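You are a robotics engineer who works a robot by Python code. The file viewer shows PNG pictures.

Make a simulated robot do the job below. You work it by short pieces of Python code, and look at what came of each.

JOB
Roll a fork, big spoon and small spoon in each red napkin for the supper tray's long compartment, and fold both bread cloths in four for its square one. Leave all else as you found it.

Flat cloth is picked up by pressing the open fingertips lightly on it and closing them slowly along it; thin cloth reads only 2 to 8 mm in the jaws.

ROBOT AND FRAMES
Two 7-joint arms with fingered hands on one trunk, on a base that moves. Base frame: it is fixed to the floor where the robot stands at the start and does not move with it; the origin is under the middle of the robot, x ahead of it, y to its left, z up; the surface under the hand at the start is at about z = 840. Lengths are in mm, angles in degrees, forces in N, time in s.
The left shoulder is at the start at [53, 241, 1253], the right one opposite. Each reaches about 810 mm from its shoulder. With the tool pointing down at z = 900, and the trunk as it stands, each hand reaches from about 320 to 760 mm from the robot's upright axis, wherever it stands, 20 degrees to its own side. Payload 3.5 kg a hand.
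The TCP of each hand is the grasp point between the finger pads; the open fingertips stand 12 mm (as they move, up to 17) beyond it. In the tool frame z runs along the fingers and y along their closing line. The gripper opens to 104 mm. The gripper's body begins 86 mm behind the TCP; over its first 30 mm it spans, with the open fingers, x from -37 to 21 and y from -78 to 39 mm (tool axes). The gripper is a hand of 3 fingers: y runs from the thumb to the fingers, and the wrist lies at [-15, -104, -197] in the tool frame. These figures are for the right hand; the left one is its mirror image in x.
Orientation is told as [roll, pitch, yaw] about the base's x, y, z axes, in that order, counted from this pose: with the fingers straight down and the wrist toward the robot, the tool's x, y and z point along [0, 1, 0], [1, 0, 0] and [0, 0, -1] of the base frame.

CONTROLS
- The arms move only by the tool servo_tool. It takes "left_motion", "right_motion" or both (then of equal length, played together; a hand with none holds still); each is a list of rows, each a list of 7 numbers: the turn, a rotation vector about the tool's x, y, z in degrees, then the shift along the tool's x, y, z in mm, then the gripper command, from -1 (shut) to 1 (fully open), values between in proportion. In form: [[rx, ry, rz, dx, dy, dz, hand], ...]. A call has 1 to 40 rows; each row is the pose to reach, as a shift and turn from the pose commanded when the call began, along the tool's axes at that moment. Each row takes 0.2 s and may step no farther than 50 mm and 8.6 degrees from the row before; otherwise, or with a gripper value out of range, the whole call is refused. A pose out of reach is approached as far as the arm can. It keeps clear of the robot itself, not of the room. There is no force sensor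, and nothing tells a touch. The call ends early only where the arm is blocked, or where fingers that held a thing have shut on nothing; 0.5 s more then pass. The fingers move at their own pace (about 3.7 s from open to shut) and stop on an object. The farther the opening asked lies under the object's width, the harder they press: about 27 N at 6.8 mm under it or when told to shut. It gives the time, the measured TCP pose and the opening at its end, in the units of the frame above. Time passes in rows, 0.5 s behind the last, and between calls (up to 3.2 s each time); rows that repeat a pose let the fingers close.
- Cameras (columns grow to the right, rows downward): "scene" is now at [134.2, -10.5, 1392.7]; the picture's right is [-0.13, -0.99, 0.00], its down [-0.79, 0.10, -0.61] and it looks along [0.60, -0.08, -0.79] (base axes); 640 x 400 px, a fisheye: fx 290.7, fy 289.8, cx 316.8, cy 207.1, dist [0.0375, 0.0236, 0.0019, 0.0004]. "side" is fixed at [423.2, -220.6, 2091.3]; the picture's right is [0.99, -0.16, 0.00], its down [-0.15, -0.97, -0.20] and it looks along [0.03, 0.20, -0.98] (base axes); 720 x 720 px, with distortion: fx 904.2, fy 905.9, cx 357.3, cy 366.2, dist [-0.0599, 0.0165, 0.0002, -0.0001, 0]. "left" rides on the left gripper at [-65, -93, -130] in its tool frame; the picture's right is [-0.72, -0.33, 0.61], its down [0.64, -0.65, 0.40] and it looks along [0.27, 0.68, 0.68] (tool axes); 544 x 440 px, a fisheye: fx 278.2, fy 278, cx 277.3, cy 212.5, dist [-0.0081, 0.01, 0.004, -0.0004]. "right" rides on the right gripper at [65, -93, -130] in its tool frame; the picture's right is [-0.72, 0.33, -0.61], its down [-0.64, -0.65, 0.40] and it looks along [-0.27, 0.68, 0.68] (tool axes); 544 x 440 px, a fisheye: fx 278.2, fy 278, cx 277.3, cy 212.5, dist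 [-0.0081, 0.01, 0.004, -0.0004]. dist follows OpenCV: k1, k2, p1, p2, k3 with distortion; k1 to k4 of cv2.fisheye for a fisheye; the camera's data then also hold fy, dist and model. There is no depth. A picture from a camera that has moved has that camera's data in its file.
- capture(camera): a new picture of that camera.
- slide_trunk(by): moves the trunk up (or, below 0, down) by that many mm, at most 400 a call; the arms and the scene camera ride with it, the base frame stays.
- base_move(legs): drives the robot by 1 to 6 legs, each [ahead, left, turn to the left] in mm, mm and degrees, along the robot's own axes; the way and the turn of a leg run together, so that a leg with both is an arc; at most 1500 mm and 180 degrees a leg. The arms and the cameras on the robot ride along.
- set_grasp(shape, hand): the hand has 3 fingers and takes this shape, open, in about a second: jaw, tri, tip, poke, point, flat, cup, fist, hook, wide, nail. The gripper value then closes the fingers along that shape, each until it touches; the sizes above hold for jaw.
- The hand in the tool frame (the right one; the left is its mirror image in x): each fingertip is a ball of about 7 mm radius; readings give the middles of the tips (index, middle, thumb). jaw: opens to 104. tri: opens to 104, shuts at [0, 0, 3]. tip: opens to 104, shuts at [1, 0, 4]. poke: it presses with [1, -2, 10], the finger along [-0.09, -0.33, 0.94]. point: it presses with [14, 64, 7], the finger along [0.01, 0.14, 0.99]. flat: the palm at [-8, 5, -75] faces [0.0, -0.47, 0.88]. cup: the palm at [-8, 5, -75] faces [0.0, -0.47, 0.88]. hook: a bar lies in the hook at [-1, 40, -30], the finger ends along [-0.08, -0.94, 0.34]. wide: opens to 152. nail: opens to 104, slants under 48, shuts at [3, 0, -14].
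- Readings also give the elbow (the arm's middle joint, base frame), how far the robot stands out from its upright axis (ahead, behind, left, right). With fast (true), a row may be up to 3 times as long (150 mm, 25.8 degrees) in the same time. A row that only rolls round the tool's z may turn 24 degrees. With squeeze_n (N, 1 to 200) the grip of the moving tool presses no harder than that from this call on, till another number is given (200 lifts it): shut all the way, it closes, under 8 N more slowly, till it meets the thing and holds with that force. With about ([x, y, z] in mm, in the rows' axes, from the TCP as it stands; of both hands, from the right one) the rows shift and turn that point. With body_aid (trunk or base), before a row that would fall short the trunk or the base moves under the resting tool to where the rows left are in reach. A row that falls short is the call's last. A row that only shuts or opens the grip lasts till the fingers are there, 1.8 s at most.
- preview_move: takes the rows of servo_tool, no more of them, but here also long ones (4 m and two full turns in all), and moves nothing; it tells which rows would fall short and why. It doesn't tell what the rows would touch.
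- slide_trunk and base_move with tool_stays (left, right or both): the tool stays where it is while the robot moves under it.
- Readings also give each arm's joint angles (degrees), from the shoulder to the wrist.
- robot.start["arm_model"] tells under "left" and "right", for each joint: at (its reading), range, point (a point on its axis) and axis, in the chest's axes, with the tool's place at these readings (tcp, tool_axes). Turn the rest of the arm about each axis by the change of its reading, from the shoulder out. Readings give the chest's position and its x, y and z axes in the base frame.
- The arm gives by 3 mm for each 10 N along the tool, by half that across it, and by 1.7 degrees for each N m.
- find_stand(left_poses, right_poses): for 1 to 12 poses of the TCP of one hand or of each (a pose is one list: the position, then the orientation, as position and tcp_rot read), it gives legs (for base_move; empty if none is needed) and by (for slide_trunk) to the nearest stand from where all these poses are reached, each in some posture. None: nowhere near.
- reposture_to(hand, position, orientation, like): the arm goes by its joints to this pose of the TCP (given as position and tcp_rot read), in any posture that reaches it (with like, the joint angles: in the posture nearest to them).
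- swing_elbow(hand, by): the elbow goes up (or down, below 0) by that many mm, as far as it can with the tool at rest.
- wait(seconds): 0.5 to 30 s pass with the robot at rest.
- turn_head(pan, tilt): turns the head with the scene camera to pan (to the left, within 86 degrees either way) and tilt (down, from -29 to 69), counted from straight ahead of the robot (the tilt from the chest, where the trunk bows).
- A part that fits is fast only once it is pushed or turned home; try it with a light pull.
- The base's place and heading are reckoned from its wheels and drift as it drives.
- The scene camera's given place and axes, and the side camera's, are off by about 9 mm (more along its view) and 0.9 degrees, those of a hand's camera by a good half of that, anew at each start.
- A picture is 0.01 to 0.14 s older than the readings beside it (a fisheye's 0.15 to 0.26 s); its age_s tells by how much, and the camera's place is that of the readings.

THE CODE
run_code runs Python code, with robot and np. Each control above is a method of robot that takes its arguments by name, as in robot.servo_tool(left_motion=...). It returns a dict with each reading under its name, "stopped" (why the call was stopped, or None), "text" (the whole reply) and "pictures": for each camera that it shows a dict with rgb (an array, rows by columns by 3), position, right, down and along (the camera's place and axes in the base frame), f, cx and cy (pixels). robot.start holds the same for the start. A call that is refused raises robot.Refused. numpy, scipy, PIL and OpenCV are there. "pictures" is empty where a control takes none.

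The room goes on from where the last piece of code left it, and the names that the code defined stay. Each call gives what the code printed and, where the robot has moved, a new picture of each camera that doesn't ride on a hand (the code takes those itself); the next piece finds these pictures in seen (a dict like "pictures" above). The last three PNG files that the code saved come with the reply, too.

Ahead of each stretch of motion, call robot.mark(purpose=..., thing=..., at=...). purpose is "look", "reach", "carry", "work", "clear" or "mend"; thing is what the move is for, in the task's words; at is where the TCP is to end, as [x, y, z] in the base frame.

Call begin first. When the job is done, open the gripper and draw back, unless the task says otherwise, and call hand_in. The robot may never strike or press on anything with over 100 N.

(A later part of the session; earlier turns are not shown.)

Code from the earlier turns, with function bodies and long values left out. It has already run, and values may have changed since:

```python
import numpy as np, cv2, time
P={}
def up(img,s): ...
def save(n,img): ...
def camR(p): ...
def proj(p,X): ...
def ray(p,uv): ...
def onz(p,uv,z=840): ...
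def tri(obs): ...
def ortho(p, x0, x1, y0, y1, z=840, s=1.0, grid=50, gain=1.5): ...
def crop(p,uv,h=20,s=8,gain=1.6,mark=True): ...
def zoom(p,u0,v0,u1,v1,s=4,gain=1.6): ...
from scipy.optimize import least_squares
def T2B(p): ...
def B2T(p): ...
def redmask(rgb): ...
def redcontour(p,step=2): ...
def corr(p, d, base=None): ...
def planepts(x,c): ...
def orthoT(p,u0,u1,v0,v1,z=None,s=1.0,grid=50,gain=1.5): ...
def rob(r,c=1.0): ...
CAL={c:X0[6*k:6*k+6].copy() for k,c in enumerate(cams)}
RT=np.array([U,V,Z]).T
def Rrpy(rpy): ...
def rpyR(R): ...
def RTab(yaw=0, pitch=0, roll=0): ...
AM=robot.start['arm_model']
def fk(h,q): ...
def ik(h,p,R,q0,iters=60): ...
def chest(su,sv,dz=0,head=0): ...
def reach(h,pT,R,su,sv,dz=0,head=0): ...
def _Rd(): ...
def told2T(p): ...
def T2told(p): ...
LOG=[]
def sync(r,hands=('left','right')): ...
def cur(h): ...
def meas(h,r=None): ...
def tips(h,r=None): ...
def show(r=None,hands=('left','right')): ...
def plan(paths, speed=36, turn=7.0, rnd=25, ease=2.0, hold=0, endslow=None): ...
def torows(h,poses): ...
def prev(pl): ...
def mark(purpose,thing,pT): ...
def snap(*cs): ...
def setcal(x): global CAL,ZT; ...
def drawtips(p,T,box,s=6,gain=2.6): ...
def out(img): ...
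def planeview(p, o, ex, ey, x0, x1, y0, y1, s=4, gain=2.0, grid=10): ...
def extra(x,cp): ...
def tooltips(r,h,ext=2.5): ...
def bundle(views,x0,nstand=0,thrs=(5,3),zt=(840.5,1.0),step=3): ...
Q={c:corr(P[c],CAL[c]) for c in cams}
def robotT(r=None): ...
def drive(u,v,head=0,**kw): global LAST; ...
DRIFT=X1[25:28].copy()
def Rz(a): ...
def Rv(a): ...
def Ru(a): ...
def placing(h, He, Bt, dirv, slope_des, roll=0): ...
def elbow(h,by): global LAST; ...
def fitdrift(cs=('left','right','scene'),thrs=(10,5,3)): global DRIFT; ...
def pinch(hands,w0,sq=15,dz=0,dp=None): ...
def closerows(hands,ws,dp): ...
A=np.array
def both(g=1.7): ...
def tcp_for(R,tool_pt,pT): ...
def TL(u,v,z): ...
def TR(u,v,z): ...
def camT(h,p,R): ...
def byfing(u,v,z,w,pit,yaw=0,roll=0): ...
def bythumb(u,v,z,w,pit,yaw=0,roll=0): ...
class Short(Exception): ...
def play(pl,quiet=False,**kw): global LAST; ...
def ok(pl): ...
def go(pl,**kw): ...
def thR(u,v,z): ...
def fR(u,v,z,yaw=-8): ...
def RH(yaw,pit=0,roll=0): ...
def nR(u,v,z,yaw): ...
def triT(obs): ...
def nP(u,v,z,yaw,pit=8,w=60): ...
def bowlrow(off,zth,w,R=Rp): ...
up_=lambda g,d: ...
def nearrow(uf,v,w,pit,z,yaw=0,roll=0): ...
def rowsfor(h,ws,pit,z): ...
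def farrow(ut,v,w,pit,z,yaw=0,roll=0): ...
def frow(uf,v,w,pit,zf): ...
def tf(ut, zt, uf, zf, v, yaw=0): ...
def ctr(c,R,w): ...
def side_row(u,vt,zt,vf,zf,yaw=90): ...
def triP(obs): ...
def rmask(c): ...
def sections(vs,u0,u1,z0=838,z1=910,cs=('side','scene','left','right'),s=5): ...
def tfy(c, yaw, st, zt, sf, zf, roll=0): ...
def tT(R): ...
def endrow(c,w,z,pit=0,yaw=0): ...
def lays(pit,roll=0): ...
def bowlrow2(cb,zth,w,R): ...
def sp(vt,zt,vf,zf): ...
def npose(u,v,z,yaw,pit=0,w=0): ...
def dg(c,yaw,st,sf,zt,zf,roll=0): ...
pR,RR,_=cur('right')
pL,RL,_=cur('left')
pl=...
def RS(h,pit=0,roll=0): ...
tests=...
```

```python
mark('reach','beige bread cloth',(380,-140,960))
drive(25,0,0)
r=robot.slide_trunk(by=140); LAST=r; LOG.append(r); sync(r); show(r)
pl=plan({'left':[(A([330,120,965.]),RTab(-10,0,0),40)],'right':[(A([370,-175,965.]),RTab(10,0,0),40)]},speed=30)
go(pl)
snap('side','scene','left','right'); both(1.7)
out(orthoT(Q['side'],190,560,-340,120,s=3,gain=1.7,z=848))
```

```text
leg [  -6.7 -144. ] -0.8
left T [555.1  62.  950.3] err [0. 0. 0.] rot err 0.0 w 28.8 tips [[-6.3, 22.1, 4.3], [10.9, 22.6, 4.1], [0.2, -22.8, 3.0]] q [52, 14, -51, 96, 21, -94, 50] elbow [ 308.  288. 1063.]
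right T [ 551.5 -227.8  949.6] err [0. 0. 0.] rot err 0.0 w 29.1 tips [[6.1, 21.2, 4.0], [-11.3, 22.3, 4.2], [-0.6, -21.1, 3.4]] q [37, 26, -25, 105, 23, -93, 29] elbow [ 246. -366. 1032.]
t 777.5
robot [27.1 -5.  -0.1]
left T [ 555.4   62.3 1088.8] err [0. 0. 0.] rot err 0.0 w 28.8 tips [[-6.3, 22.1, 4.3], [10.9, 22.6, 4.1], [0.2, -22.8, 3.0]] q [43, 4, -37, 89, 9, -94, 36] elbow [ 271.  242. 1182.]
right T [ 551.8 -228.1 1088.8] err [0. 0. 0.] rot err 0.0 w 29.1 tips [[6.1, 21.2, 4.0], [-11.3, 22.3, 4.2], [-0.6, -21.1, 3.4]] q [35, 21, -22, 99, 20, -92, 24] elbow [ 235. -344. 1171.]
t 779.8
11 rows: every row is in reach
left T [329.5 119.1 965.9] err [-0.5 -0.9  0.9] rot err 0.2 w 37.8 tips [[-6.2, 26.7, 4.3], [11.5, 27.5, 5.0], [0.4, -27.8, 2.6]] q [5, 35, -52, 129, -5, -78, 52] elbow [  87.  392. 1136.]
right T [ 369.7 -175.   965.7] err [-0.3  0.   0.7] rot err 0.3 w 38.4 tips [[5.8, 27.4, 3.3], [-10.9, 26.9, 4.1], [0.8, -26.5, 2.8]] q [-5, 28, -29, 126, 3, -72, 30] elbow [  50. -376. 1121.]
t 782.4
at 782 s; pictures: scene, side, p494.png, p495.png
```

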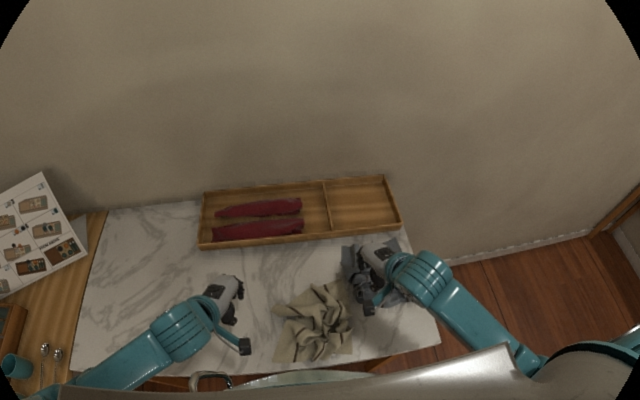

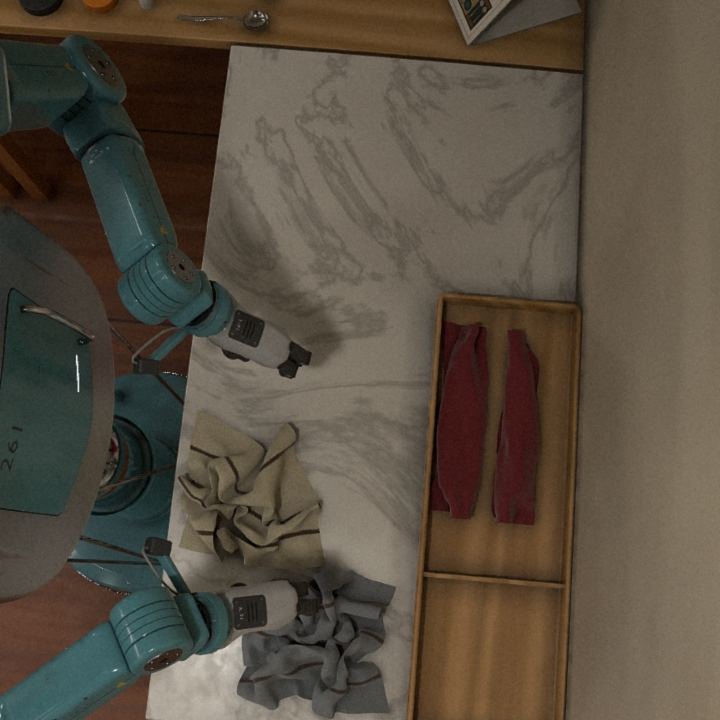

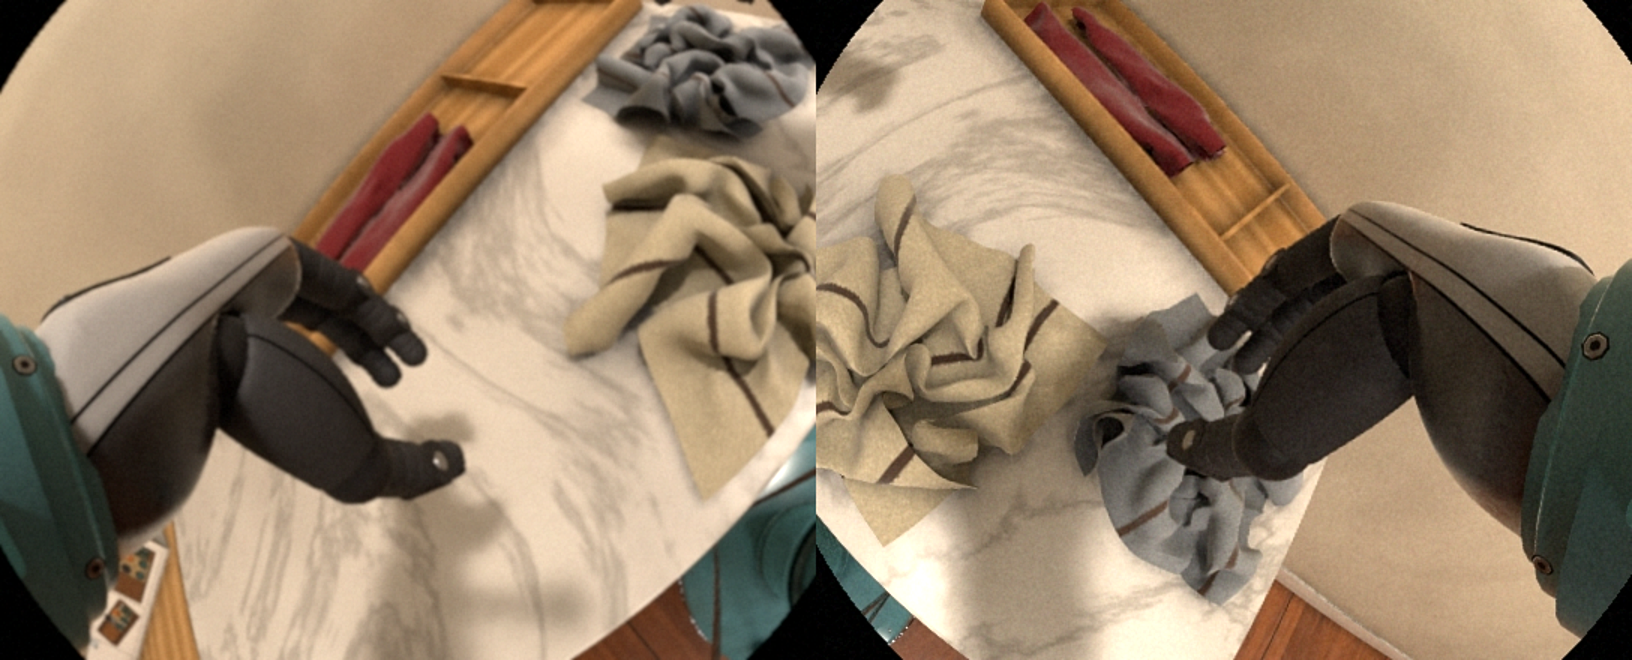

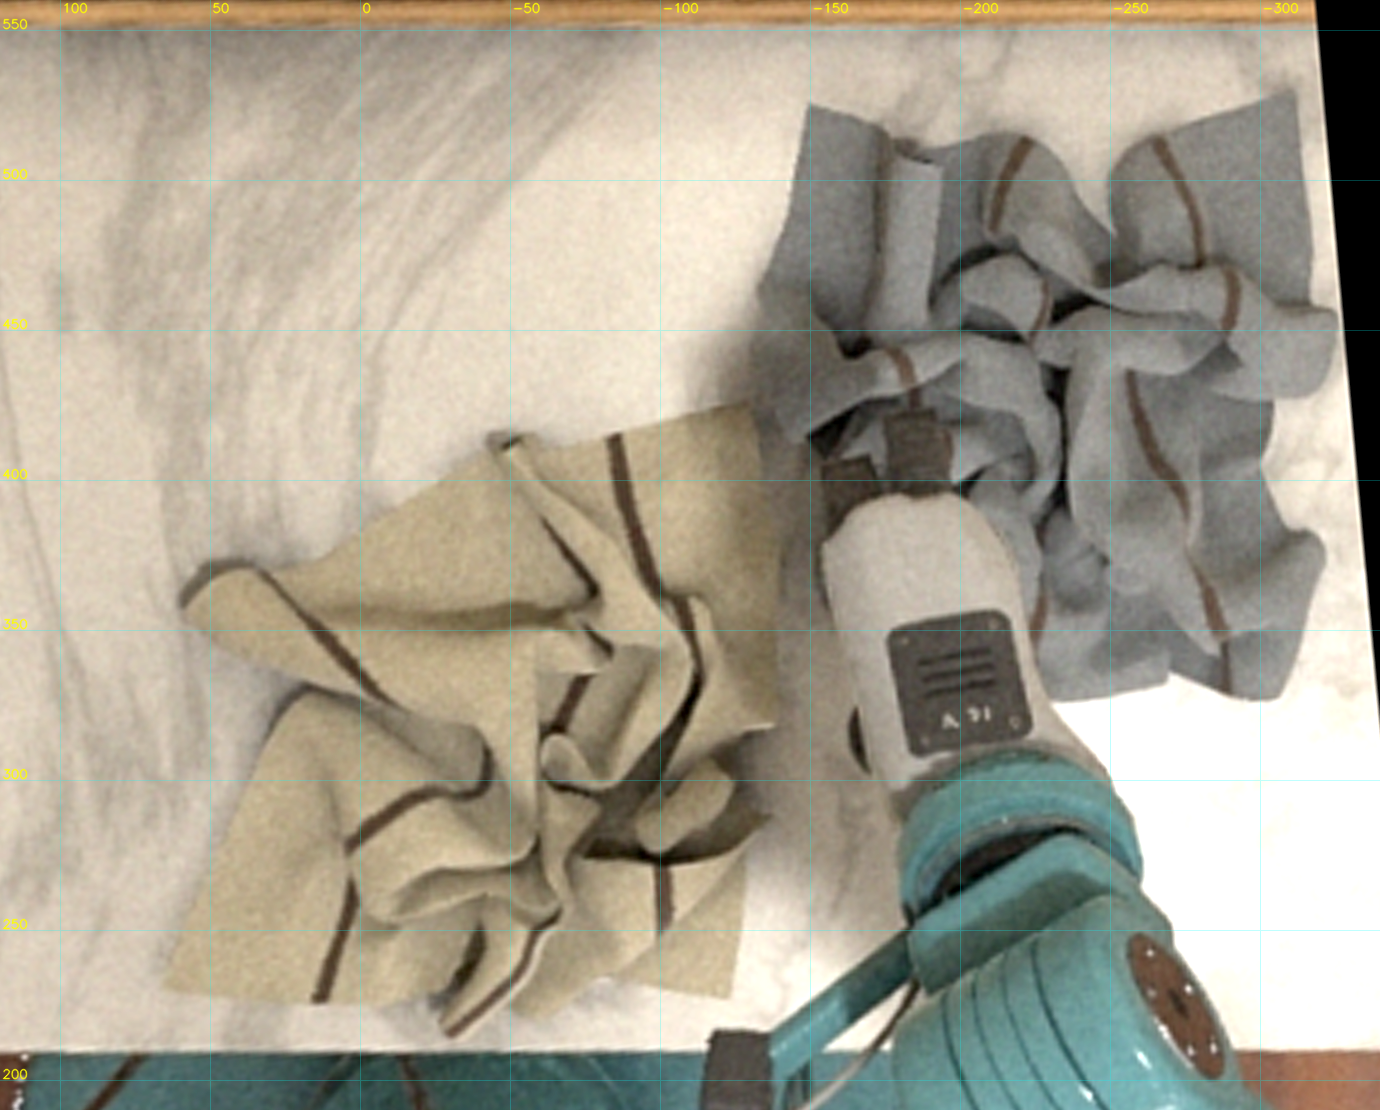

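```python
out(np.concatenate([zoom(P['left'],360,150,460,260,7,1.6),zoom(P['right'],20,100,120,210,7,1.6)],1))
out(np.concatenate([orthoT(Q[c],200,450,-150,90,s=2.4,gain=1.6,z=842) for c in ('left','right','scene')],1))
out(np.concatenate([zoom(P['side'],255,405,325,475,10,1.9),zoom(P['scene'],255,280,325,350,10,1.9)],1))
```

```text
at 782 s; pictures: p496.png, p497.png, p498.png
```

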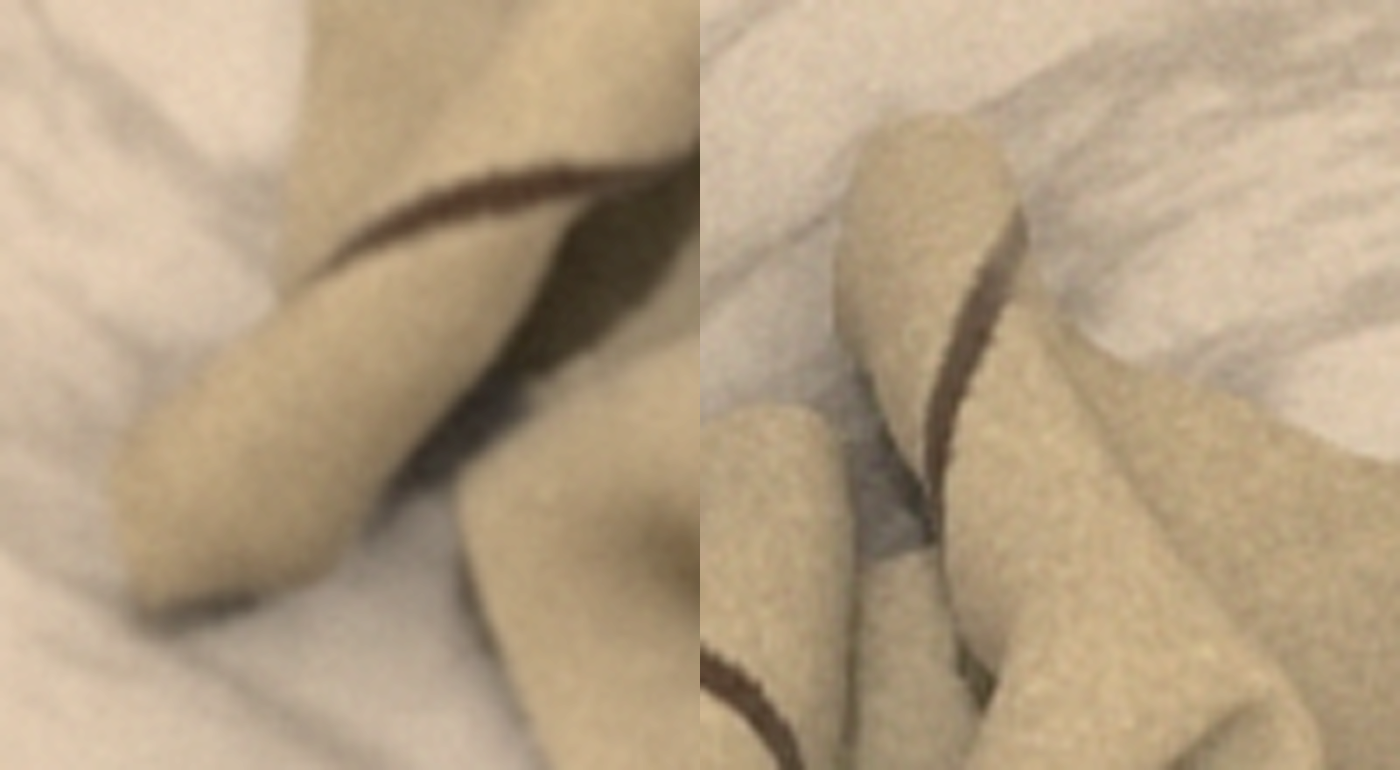

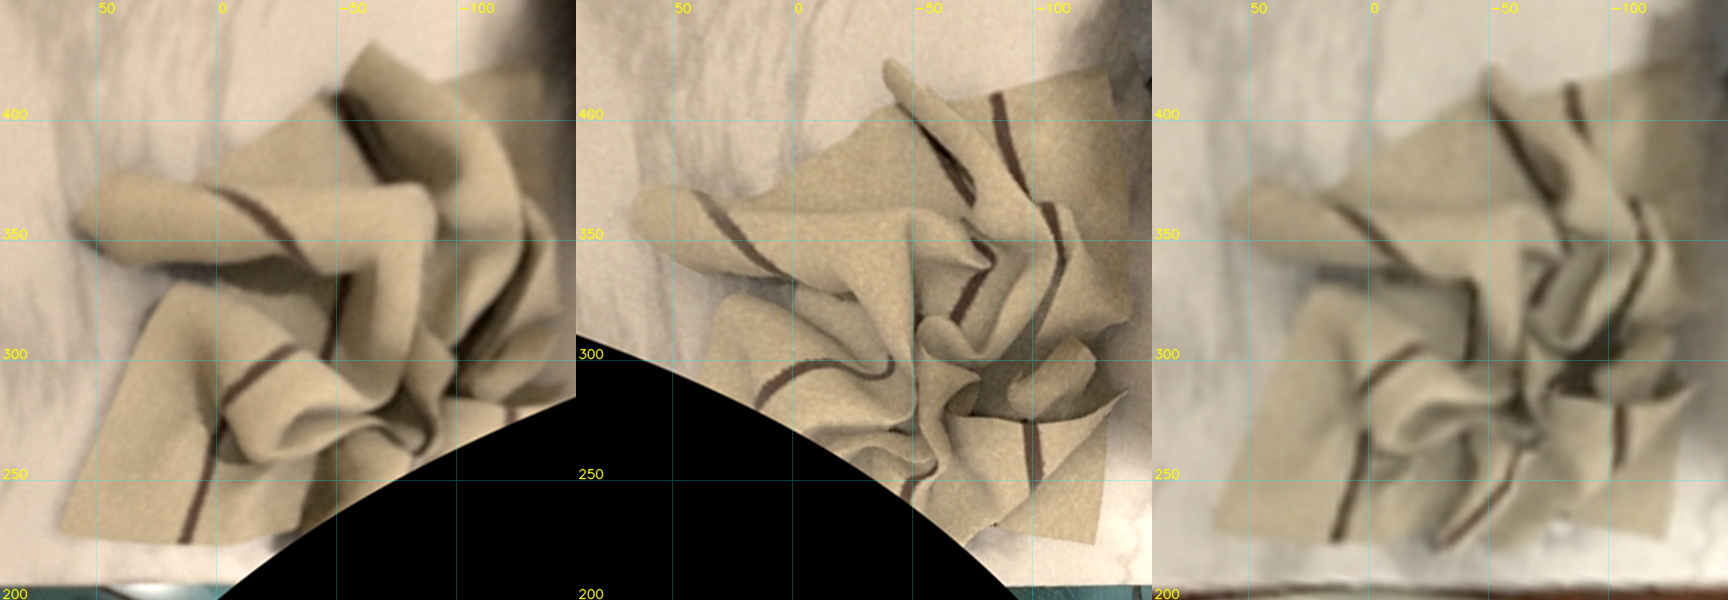

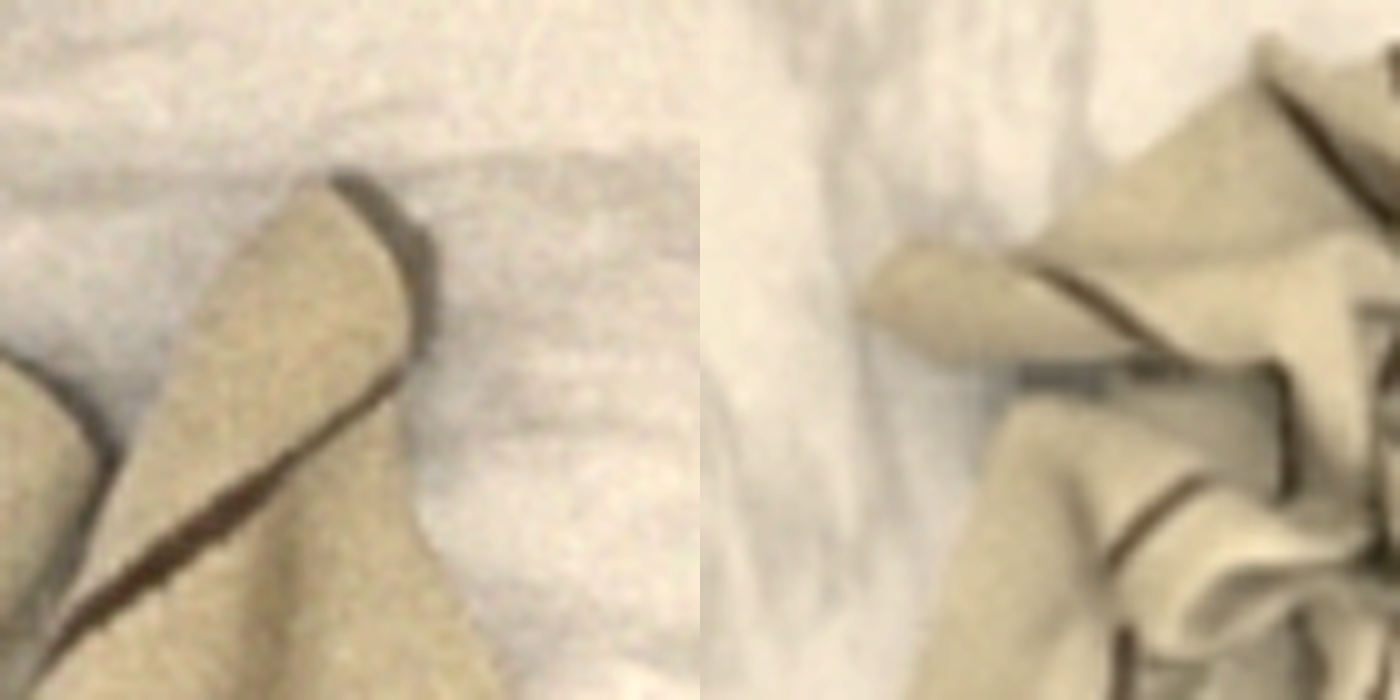

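```python
def cornerpix(c,u,v,z=842,win=4):
    uv=proj(Q[c],T2B(A([[u,v,z]],float)) if False else (A([[u,v,z]],float)@RT.T))[0]
    g=cv2.GaussianBlur(P[c]['rgb'].astype(np.float32)@A([.3,.0,-.3],np.float32)+P[c]['rgb'].astype(np.float32).mean(2)*-0.5,(0,0),0.8)
    p=A([[uv]],np.float32); cv2.cornerSubPix(g,p,(win,win),(-1,-1),(3,30,0.01)); return p[0,0]
def patch(c,px,r=12,s=10):
    x0,y0=int(round(px[0]))-r,int(round(px[1]))-r
    im=zoom(P[c],x0,y0,x0+2*r,y0+2*r,s,1.6).copy()
    cv2.circle(im,(int((px[0]-x0+.5)*s),int((px[1]-y0+.5)*s)),3,(255,0,0),-1); cv2.putText(im,c,(4,14),0,0.5,(0,0,255),1); return im
picks={'NL':{'side':(230,66),'left':(230,66),'scene':(230,66)},'NR':{'side':(227,-122),'right':(223,-126),'scene':(226,-124)},'FR':{'side':(425,-129),'right':(421,-131),'left':(421,-135)}}
PX={k:{c:cornerpix(c,*uv) for c,uv in d.items()} for k,d in picks.items()}
out(np.vstack([np.hstack([patch(c,p) for c,p in d.items()]) for d in PX.values()]))
for k,d in PX.items(): print(k,{c:B2T(onz(Q[c],A([p]),842.5)[0]).round(1)[:2].tolist() for c,p in d.items()})
```

```text
NL {'side': [229.4, 66.7], 'left': [227.7, 66.6], 'scene': [227.3, 65.8]}
NR {'side': [226.0, -123.4], 'right': [223.2, -125.9], 'scene': [225.1, -122.6]}
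FR {'side': [425.0, -129.0], 'right': [420.7, -131.0], 'left': [418.0, -135.2]}
at 782 s; pictures: p499.png
```

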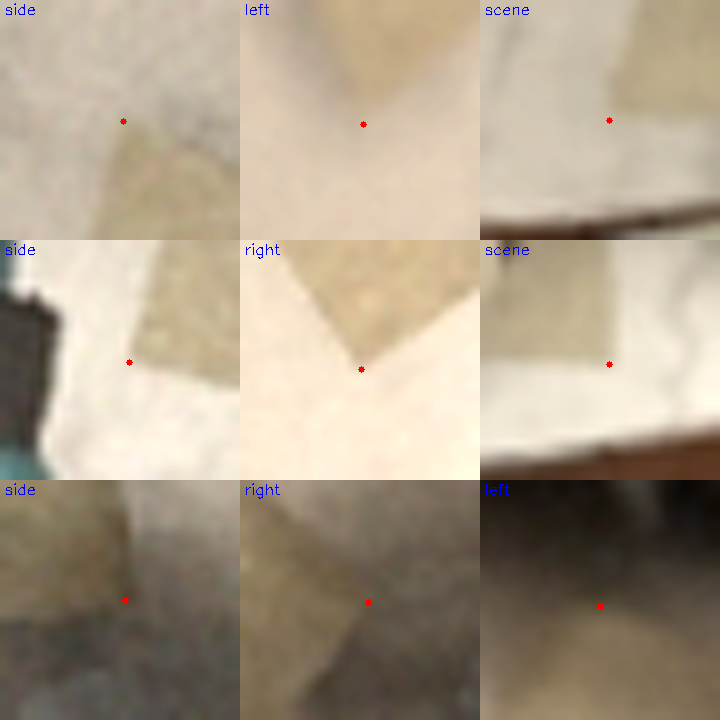

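```python
def fitpts(PX,z=842.5):
    global DRIFT
    def f(d):
        r=[]
        for k,dd in PX.items():
            ref=onz(Q['side'],A([dd['side']]),z)[0][:2]
            for c,p in dd.items():
                if c!='side': r+=list(onz(corr(P[c],CAL[c],d),A([p]),z)[0][:2]-ref)
        return A(r)
    s=least_squares(f,DRIFT,loss='soft_l1'); print('drift',DRIFT.round(2),'->',s.x.round(2),s.fun.round(1)); DRIFT=s.x
    for c in ('left','right','scene'): Q[c]=corr(P[c],CAL[c],DRIFT)
fitpts(PX)
print('stripe end',triP([('right',(65.4,130)),('side',(295,442.5))]))
print('tip',triP([('left',(380.7,237.4)),('side',(287.5,422.8))]))
print('stripe near silhouette',triP([('right',(20+232/7,100+500/7)),('side',(255+5.5,405+64))]))
for c in ('left','right','scene','side'): print(c,B2T(Q[c]['position']).round())
out(np.concatenate([orthoT(Q[c],310,400,-10,80,s=4.5,gain=1.6,z=z_,grid=10) for z_ in (842,) for c in ('side','left','right','scene')],1))
out(np.concatenate([orthoT(Q[c],310,400,-10,80,s=4.5,gain=1.6,z=z_,grid=10) for z_ in (860,) for c in ('side','left','right','scene')],1))
```

```text
drift [ 1.18 -0.01  0.28] -> [1.84 2.81 0.95] [ 0.1  0.7 -0.5 -0.1  0.6 -2.   3.2  0.7 -0.1  1.1 -3.8 -2.3]
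stripe end (array([369.2,  33.2, 854.1]), [2.2, 2.2])
tip (array([357. ,  60.3, 842.9]), [0.7, 0.7])
stripe near silhouette (array([329.5, -10.3, 871.1]), [0.2, 0.2])
left [ 227.   69. 1095.]
right [ 268. -131. 1094.]
scene [ 128.  -22. 1552.]
side [ 462. -111. 2097.]
at 782 s; pictures: p500.png, p501.png
```

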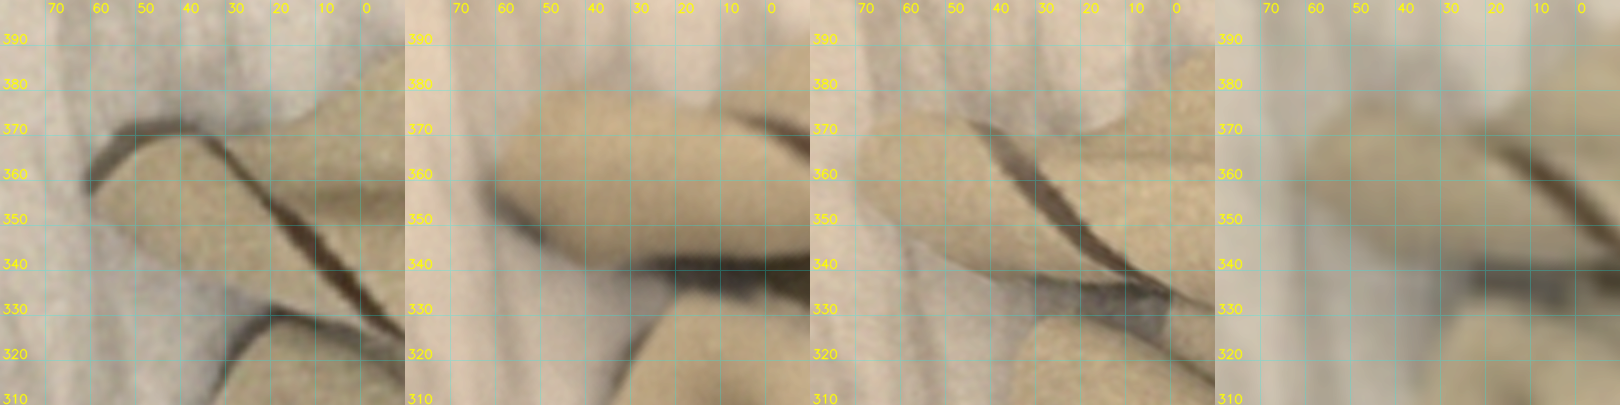

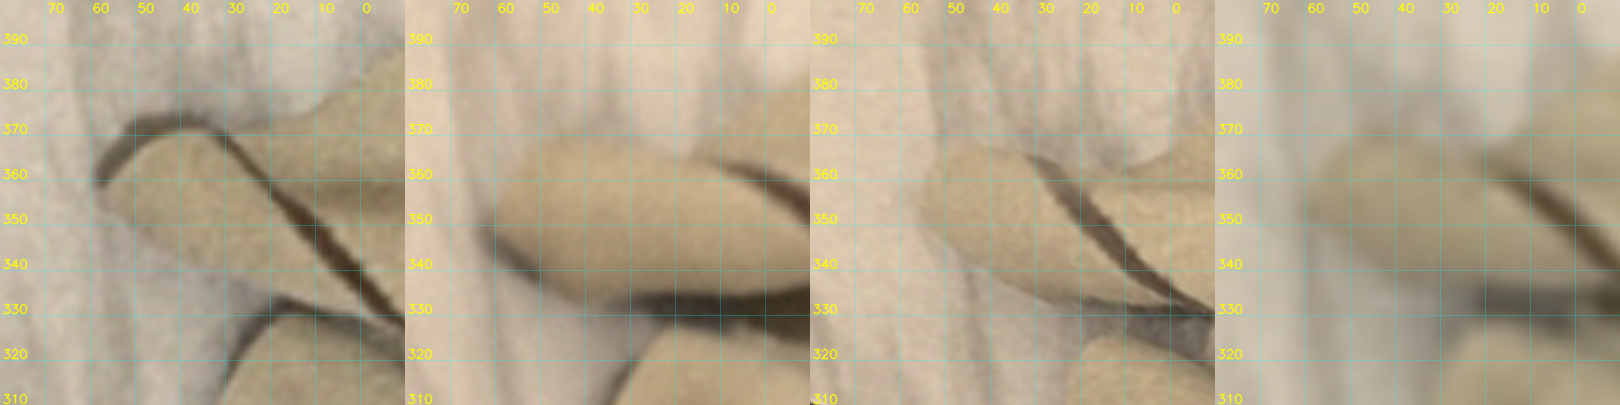

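```python
cL=(332.5,40.5); yL_=15
g=dg(cL,yL_,0,49,848.8,848.8)
mark('reach','beige bread cloth, far left corner',g[0])
pl=plan({'left':[(A([352,60,915.]),RTab(10,0,0),36),dg(cL,yL_,0,49,878,878),dg(cL,yL_,0,49,866,866)]},speed=[24,14,8]); go(pl,squeeze_n=27)
snap('side','scene','left','right'); both(1.7)
out(np.concatenate([orthoT(Q[c],310,400,-10,80,s=6,gain=1.6,z=z_,grid=10) for z_,c in ((842,'left'),(858,'left'),(858,'right'))],1))
print(tips('left').round(1))
```

```text
10 rows: every row is in reach
left T [356.7  46.2 870.3] err [ 0.3 -0.7  0.7] rot err 0.2 w 35.3 tips [[-6.1, 26.2, 4.3], [10.2, 24.5, 3.6], [0.0, -26.1, 3.1]] q [5, 9, -56, 96, -28, -78, 74] elbow [  86.  260. 1093.]
t 784.7
[[383.6  47.  866.4]
 [377.8  62.3 867.1]
 [331.5  39.5 866.8]]
at 785 s; pictures: scene, side, p502.png, p503.png
```

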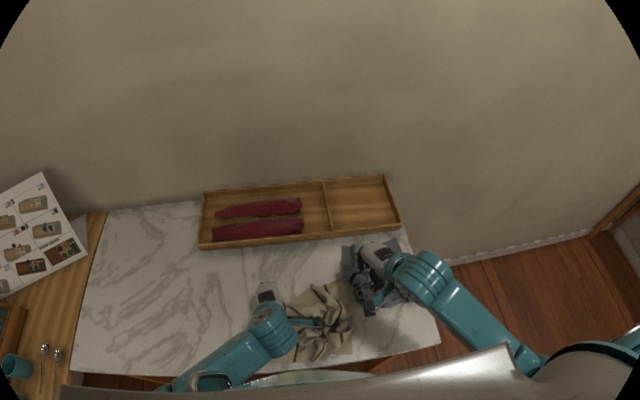

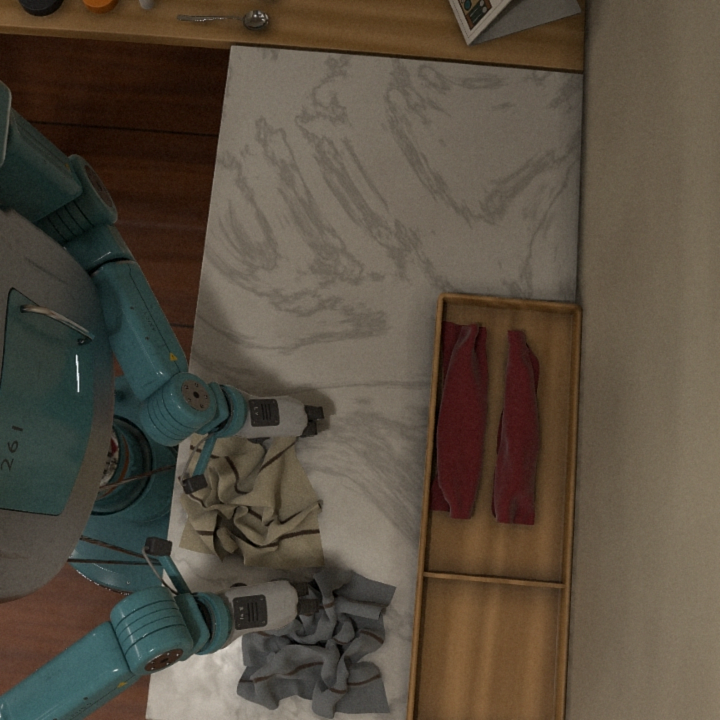

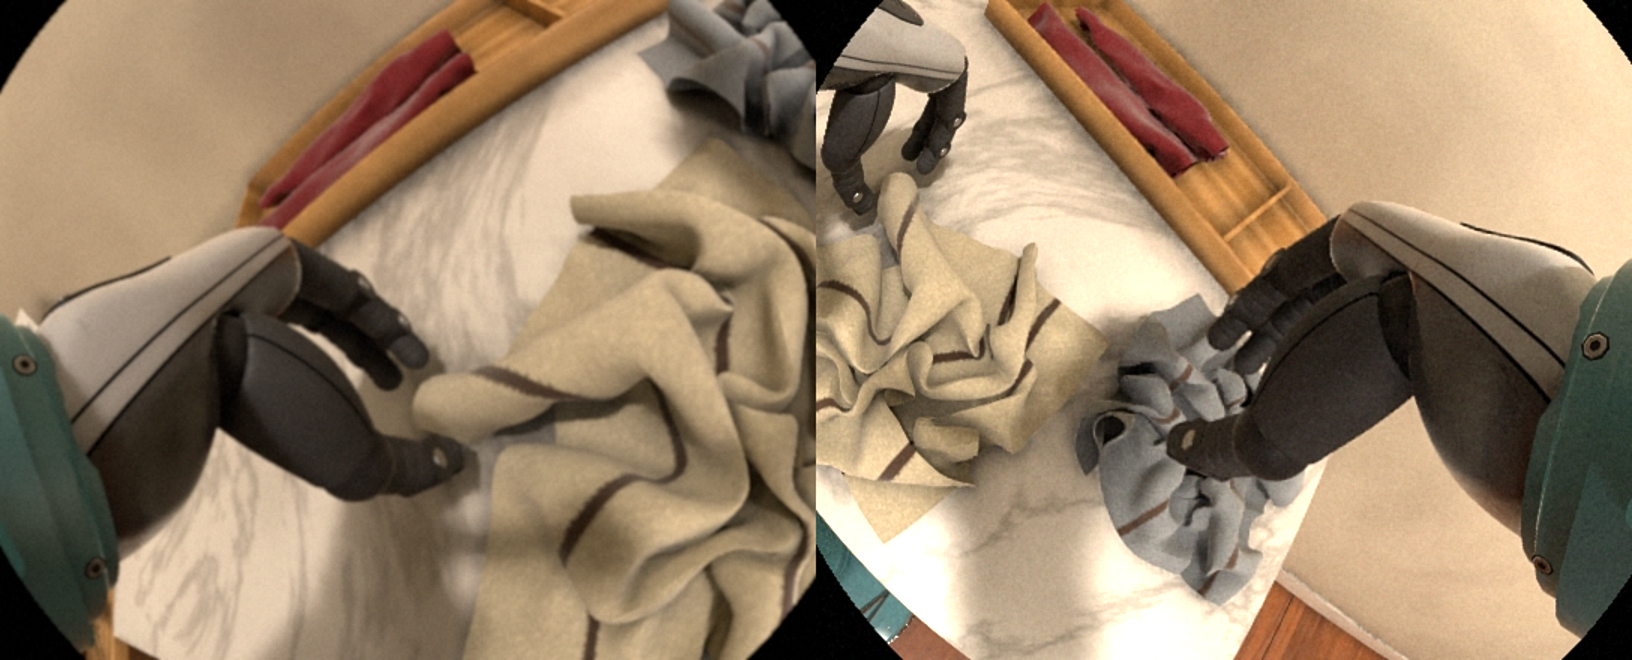

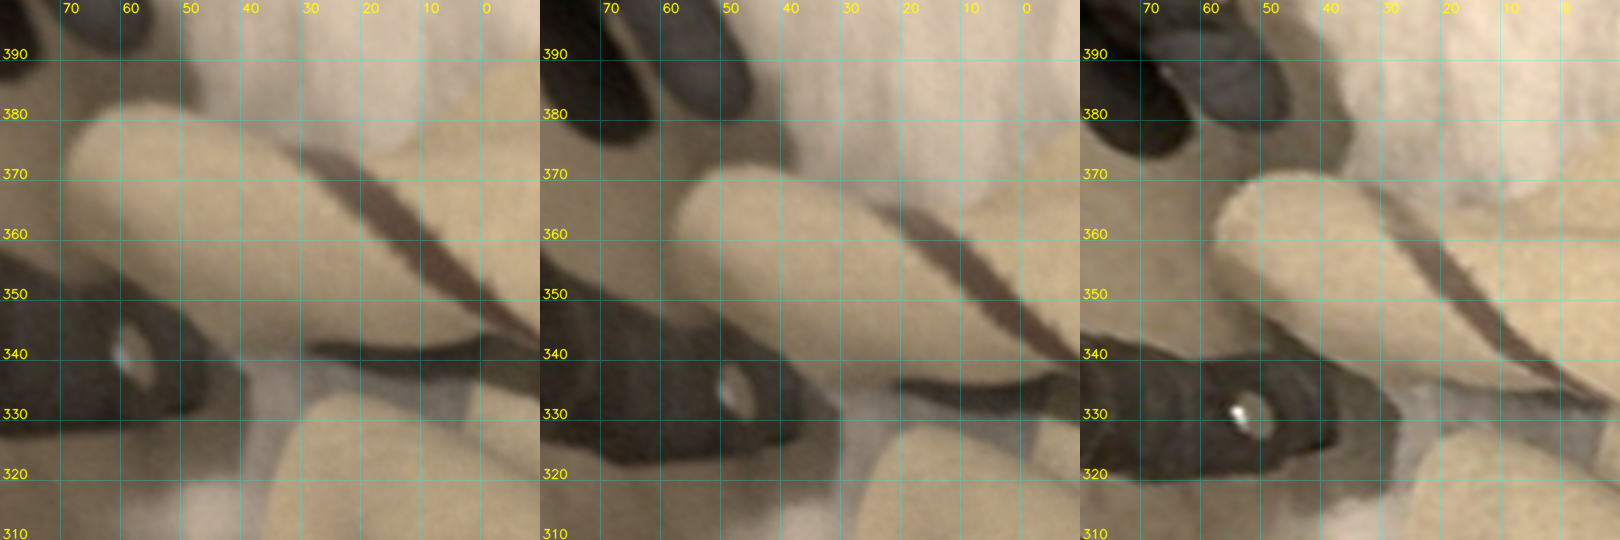

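```python
pl=plan({'left':[dg(cL,yL_,0,49,848.6,848.3)]},speed=7,ease=1.0)
pl['left']+=[dg(cL,yL_,0.8*k,49-3.2*k,848.6,848.3) for k in (1,2,3,4,5,6)]
go(pl,squeeze_n=27); print(tips('left').round(1))
snap('side','scene','left','right')
out(np.concatenate([zoom(P['left'],220,200,380,360,5,1.6),zoom(P['right'],0,70,120,190,7,1.6)[:800]],1))
```

```text
10 rows: every row is in reach
left T [349.2  44.3 852.9] err [-0.2 -0.7  0.9] rot err 0.3 w 9.6 tips [[-4.5, 7.6, 3.1], [11.2, 7.6, 0.5], [1.3, 1.1, -1.9]] q [4, 9, -56, 93, -31, -75, 77] elbow [  80.  258. 1093.]
t 787.2
[[357.8  41.9 850. ]
 [353.7  57.1 852.5]
 [349.9  45.9 854.8]]
at 787 s; pictures: scene, side, p504.png
```

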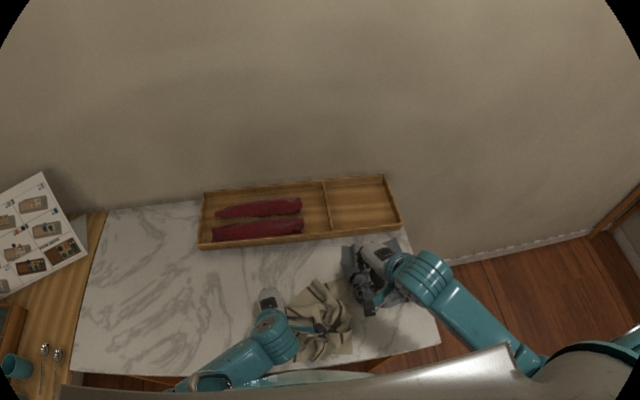

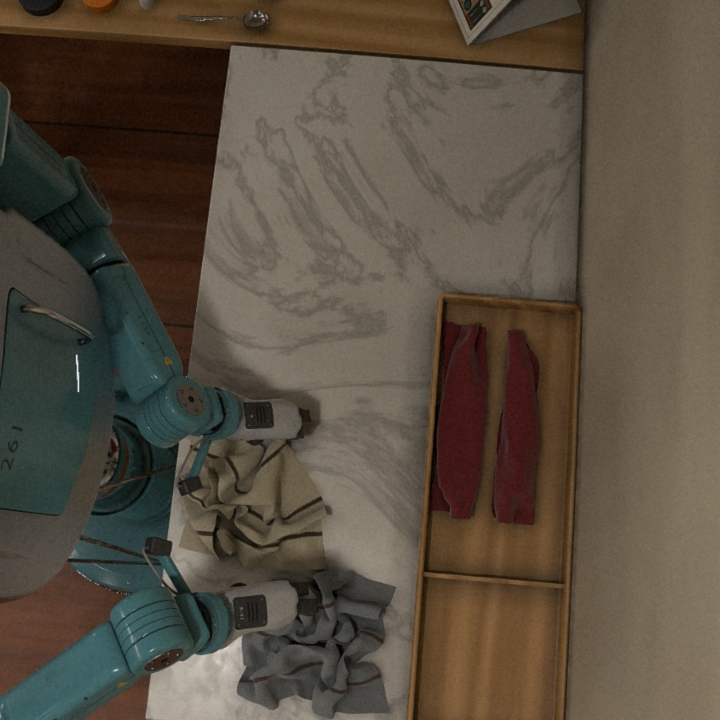

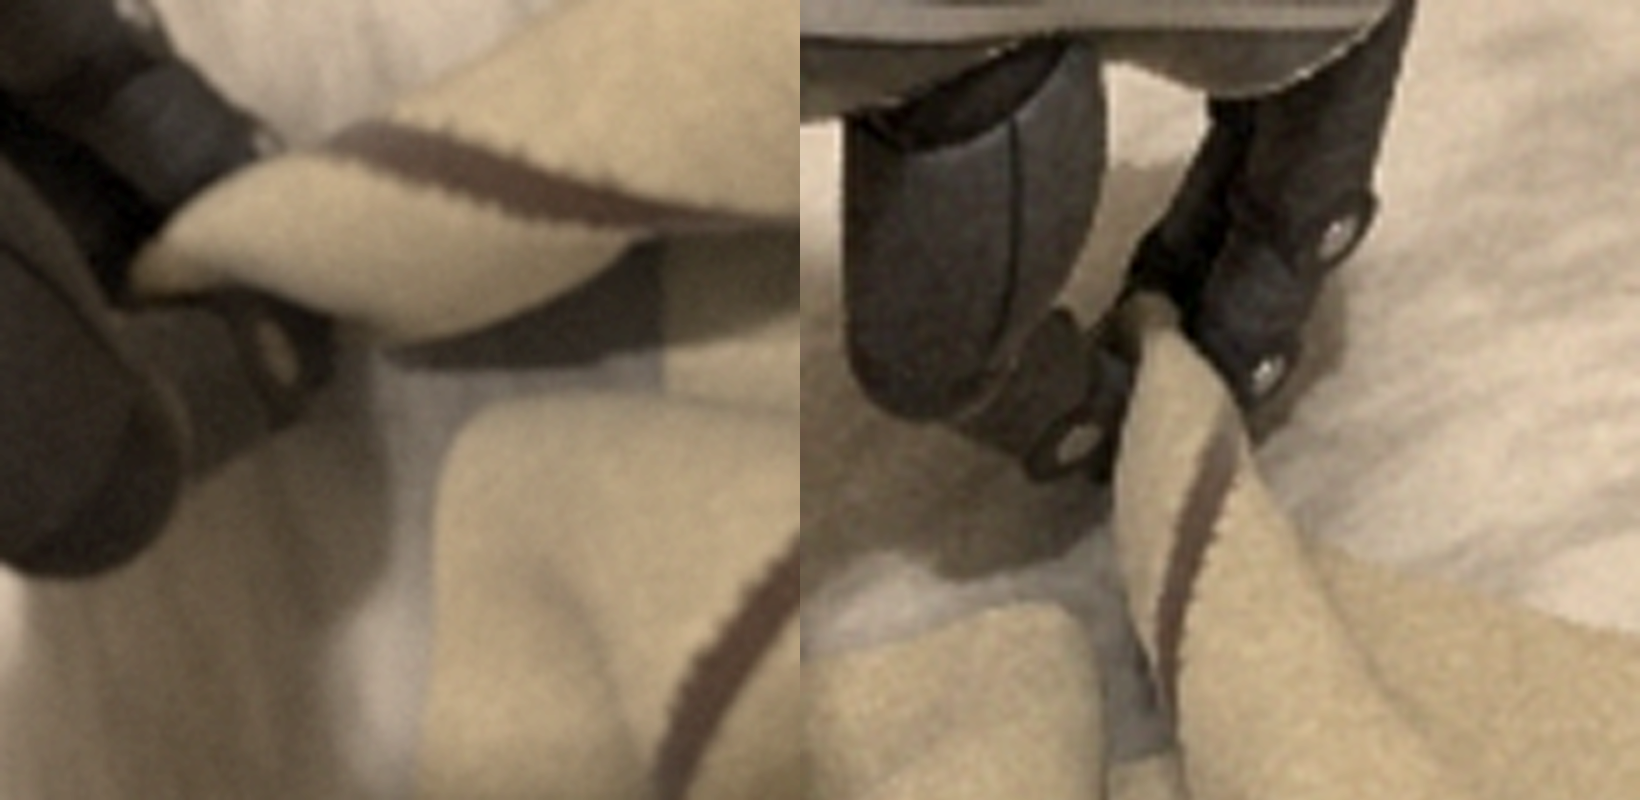

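```python
pL,RL,_=cur('left')
play({'left':[(pL+[0,0,0.8],RL,0)]*3},squeeze_n=27)
mark('work','beige bread cloth, open it out',(420,190,885))
pl=plan({'left':[(pL+[2,4,22],RL,0),(A([375,90,885.]),RTab(8,0,0),0)]},speed=[6,12],ease=1.5); go(pl)
snap('side','scene','left','right'); both(1.7)
```

```text
left T [349.3  44.7 853.8] err [-0.1 -0.4  1. ] rot err 0.3 w 0.0 tips [[-5.9, 5.4, 4.4], [10.9, 2.9, 1.0], [0.3, -1.6, 1.0]] q [4, 9, -56, 93, -31, -75, 76] elbow [  80.  258. 1093.]
t 789.4
10 rows: every row is in reach
left T [375.4  89.4 886.3] err [ 0.4 -0.6  1.3] rot err 0.4 w 0.0 tips [[-6.2, 6.1, 3.9], [9.5, 2.7, 2.3], [1.3, -1.6, 1.1]] q [7, 18, -53, 103, -19, -74, 66] elbow [  96.  308. 1103.]
t 791.8
at 792 s; pictures: scene, side, p505.png
```

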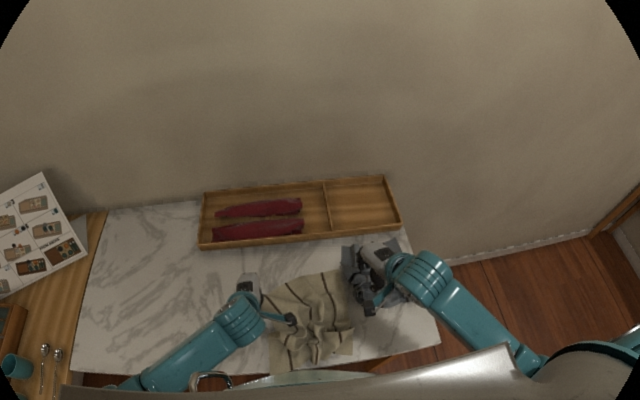

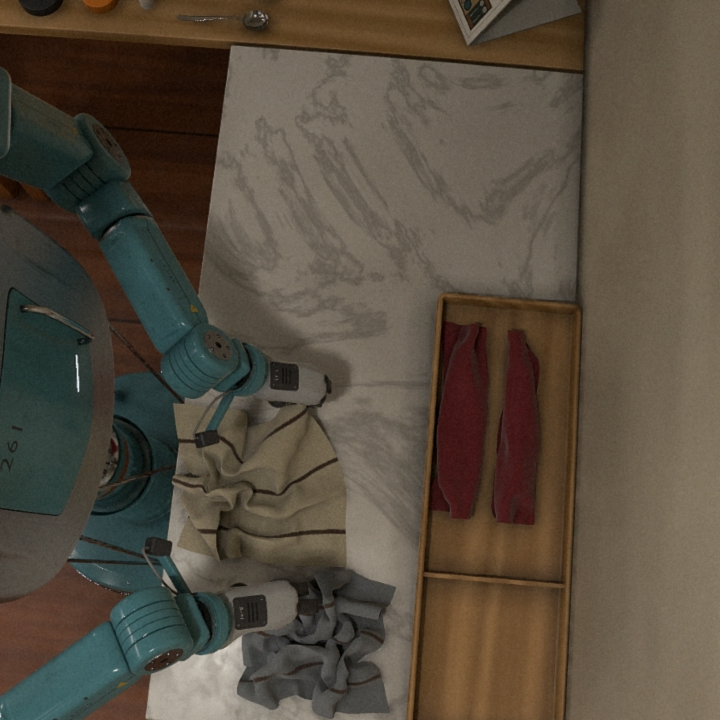

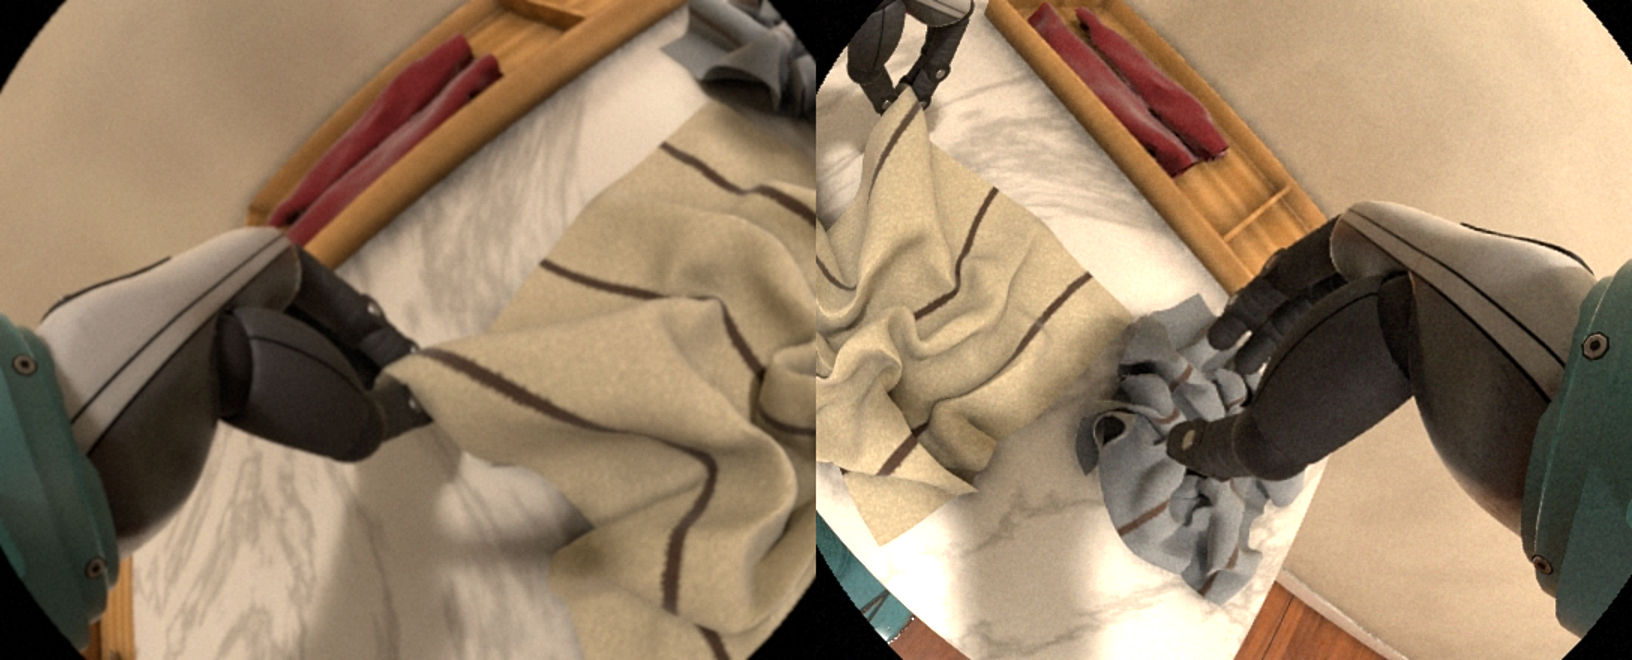

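```python
pl=plan({'left':[(A([425,150,882.]),RTab(3,0,0),0),(A([478,208,872.]),RTab(0,0,0),0)],'right':[(A([390,-160,945.]),RTab(7,0,0),46),(A([410,-140,930.]),RTab(5,0,0),50)]},speed=14,ease=2); go(pl)
snap('side','scene','left','right'); both(1.7)
out(orthoT(Q['side'],150,560,-200,260,s=2.4,gain=1.7,z=843))
```

```text
14 rows: every row is in reach
left T [478.4 207.5 873.1] err [ 0.4 -0.5  1.1] rot err 0.2 w 0.0 tips [[-6.2, 6.1, 3.9], [9.5, 2.7, 2.3], [1.3, -1.6, 1.1]] q [19, 31, -47, 89, 6, -52, 50] elbow [ 152.  376. 1143.]
right T [ 409.8 -139.5  930.9] err [-0.2  0.5  0.9] rot err 0.3 w 49.0 tips [[5.6, 30.8, 3.6], [-10.9, 32.0, 3.6], [-0.2, -32.4, 3.3]] q [0, 18, -32, 112, -4, -70, 34] elbow [  80. -326. 1102.]
t 795.0
at 795 s; pictures: scene, side, p506.png, p507.png
```

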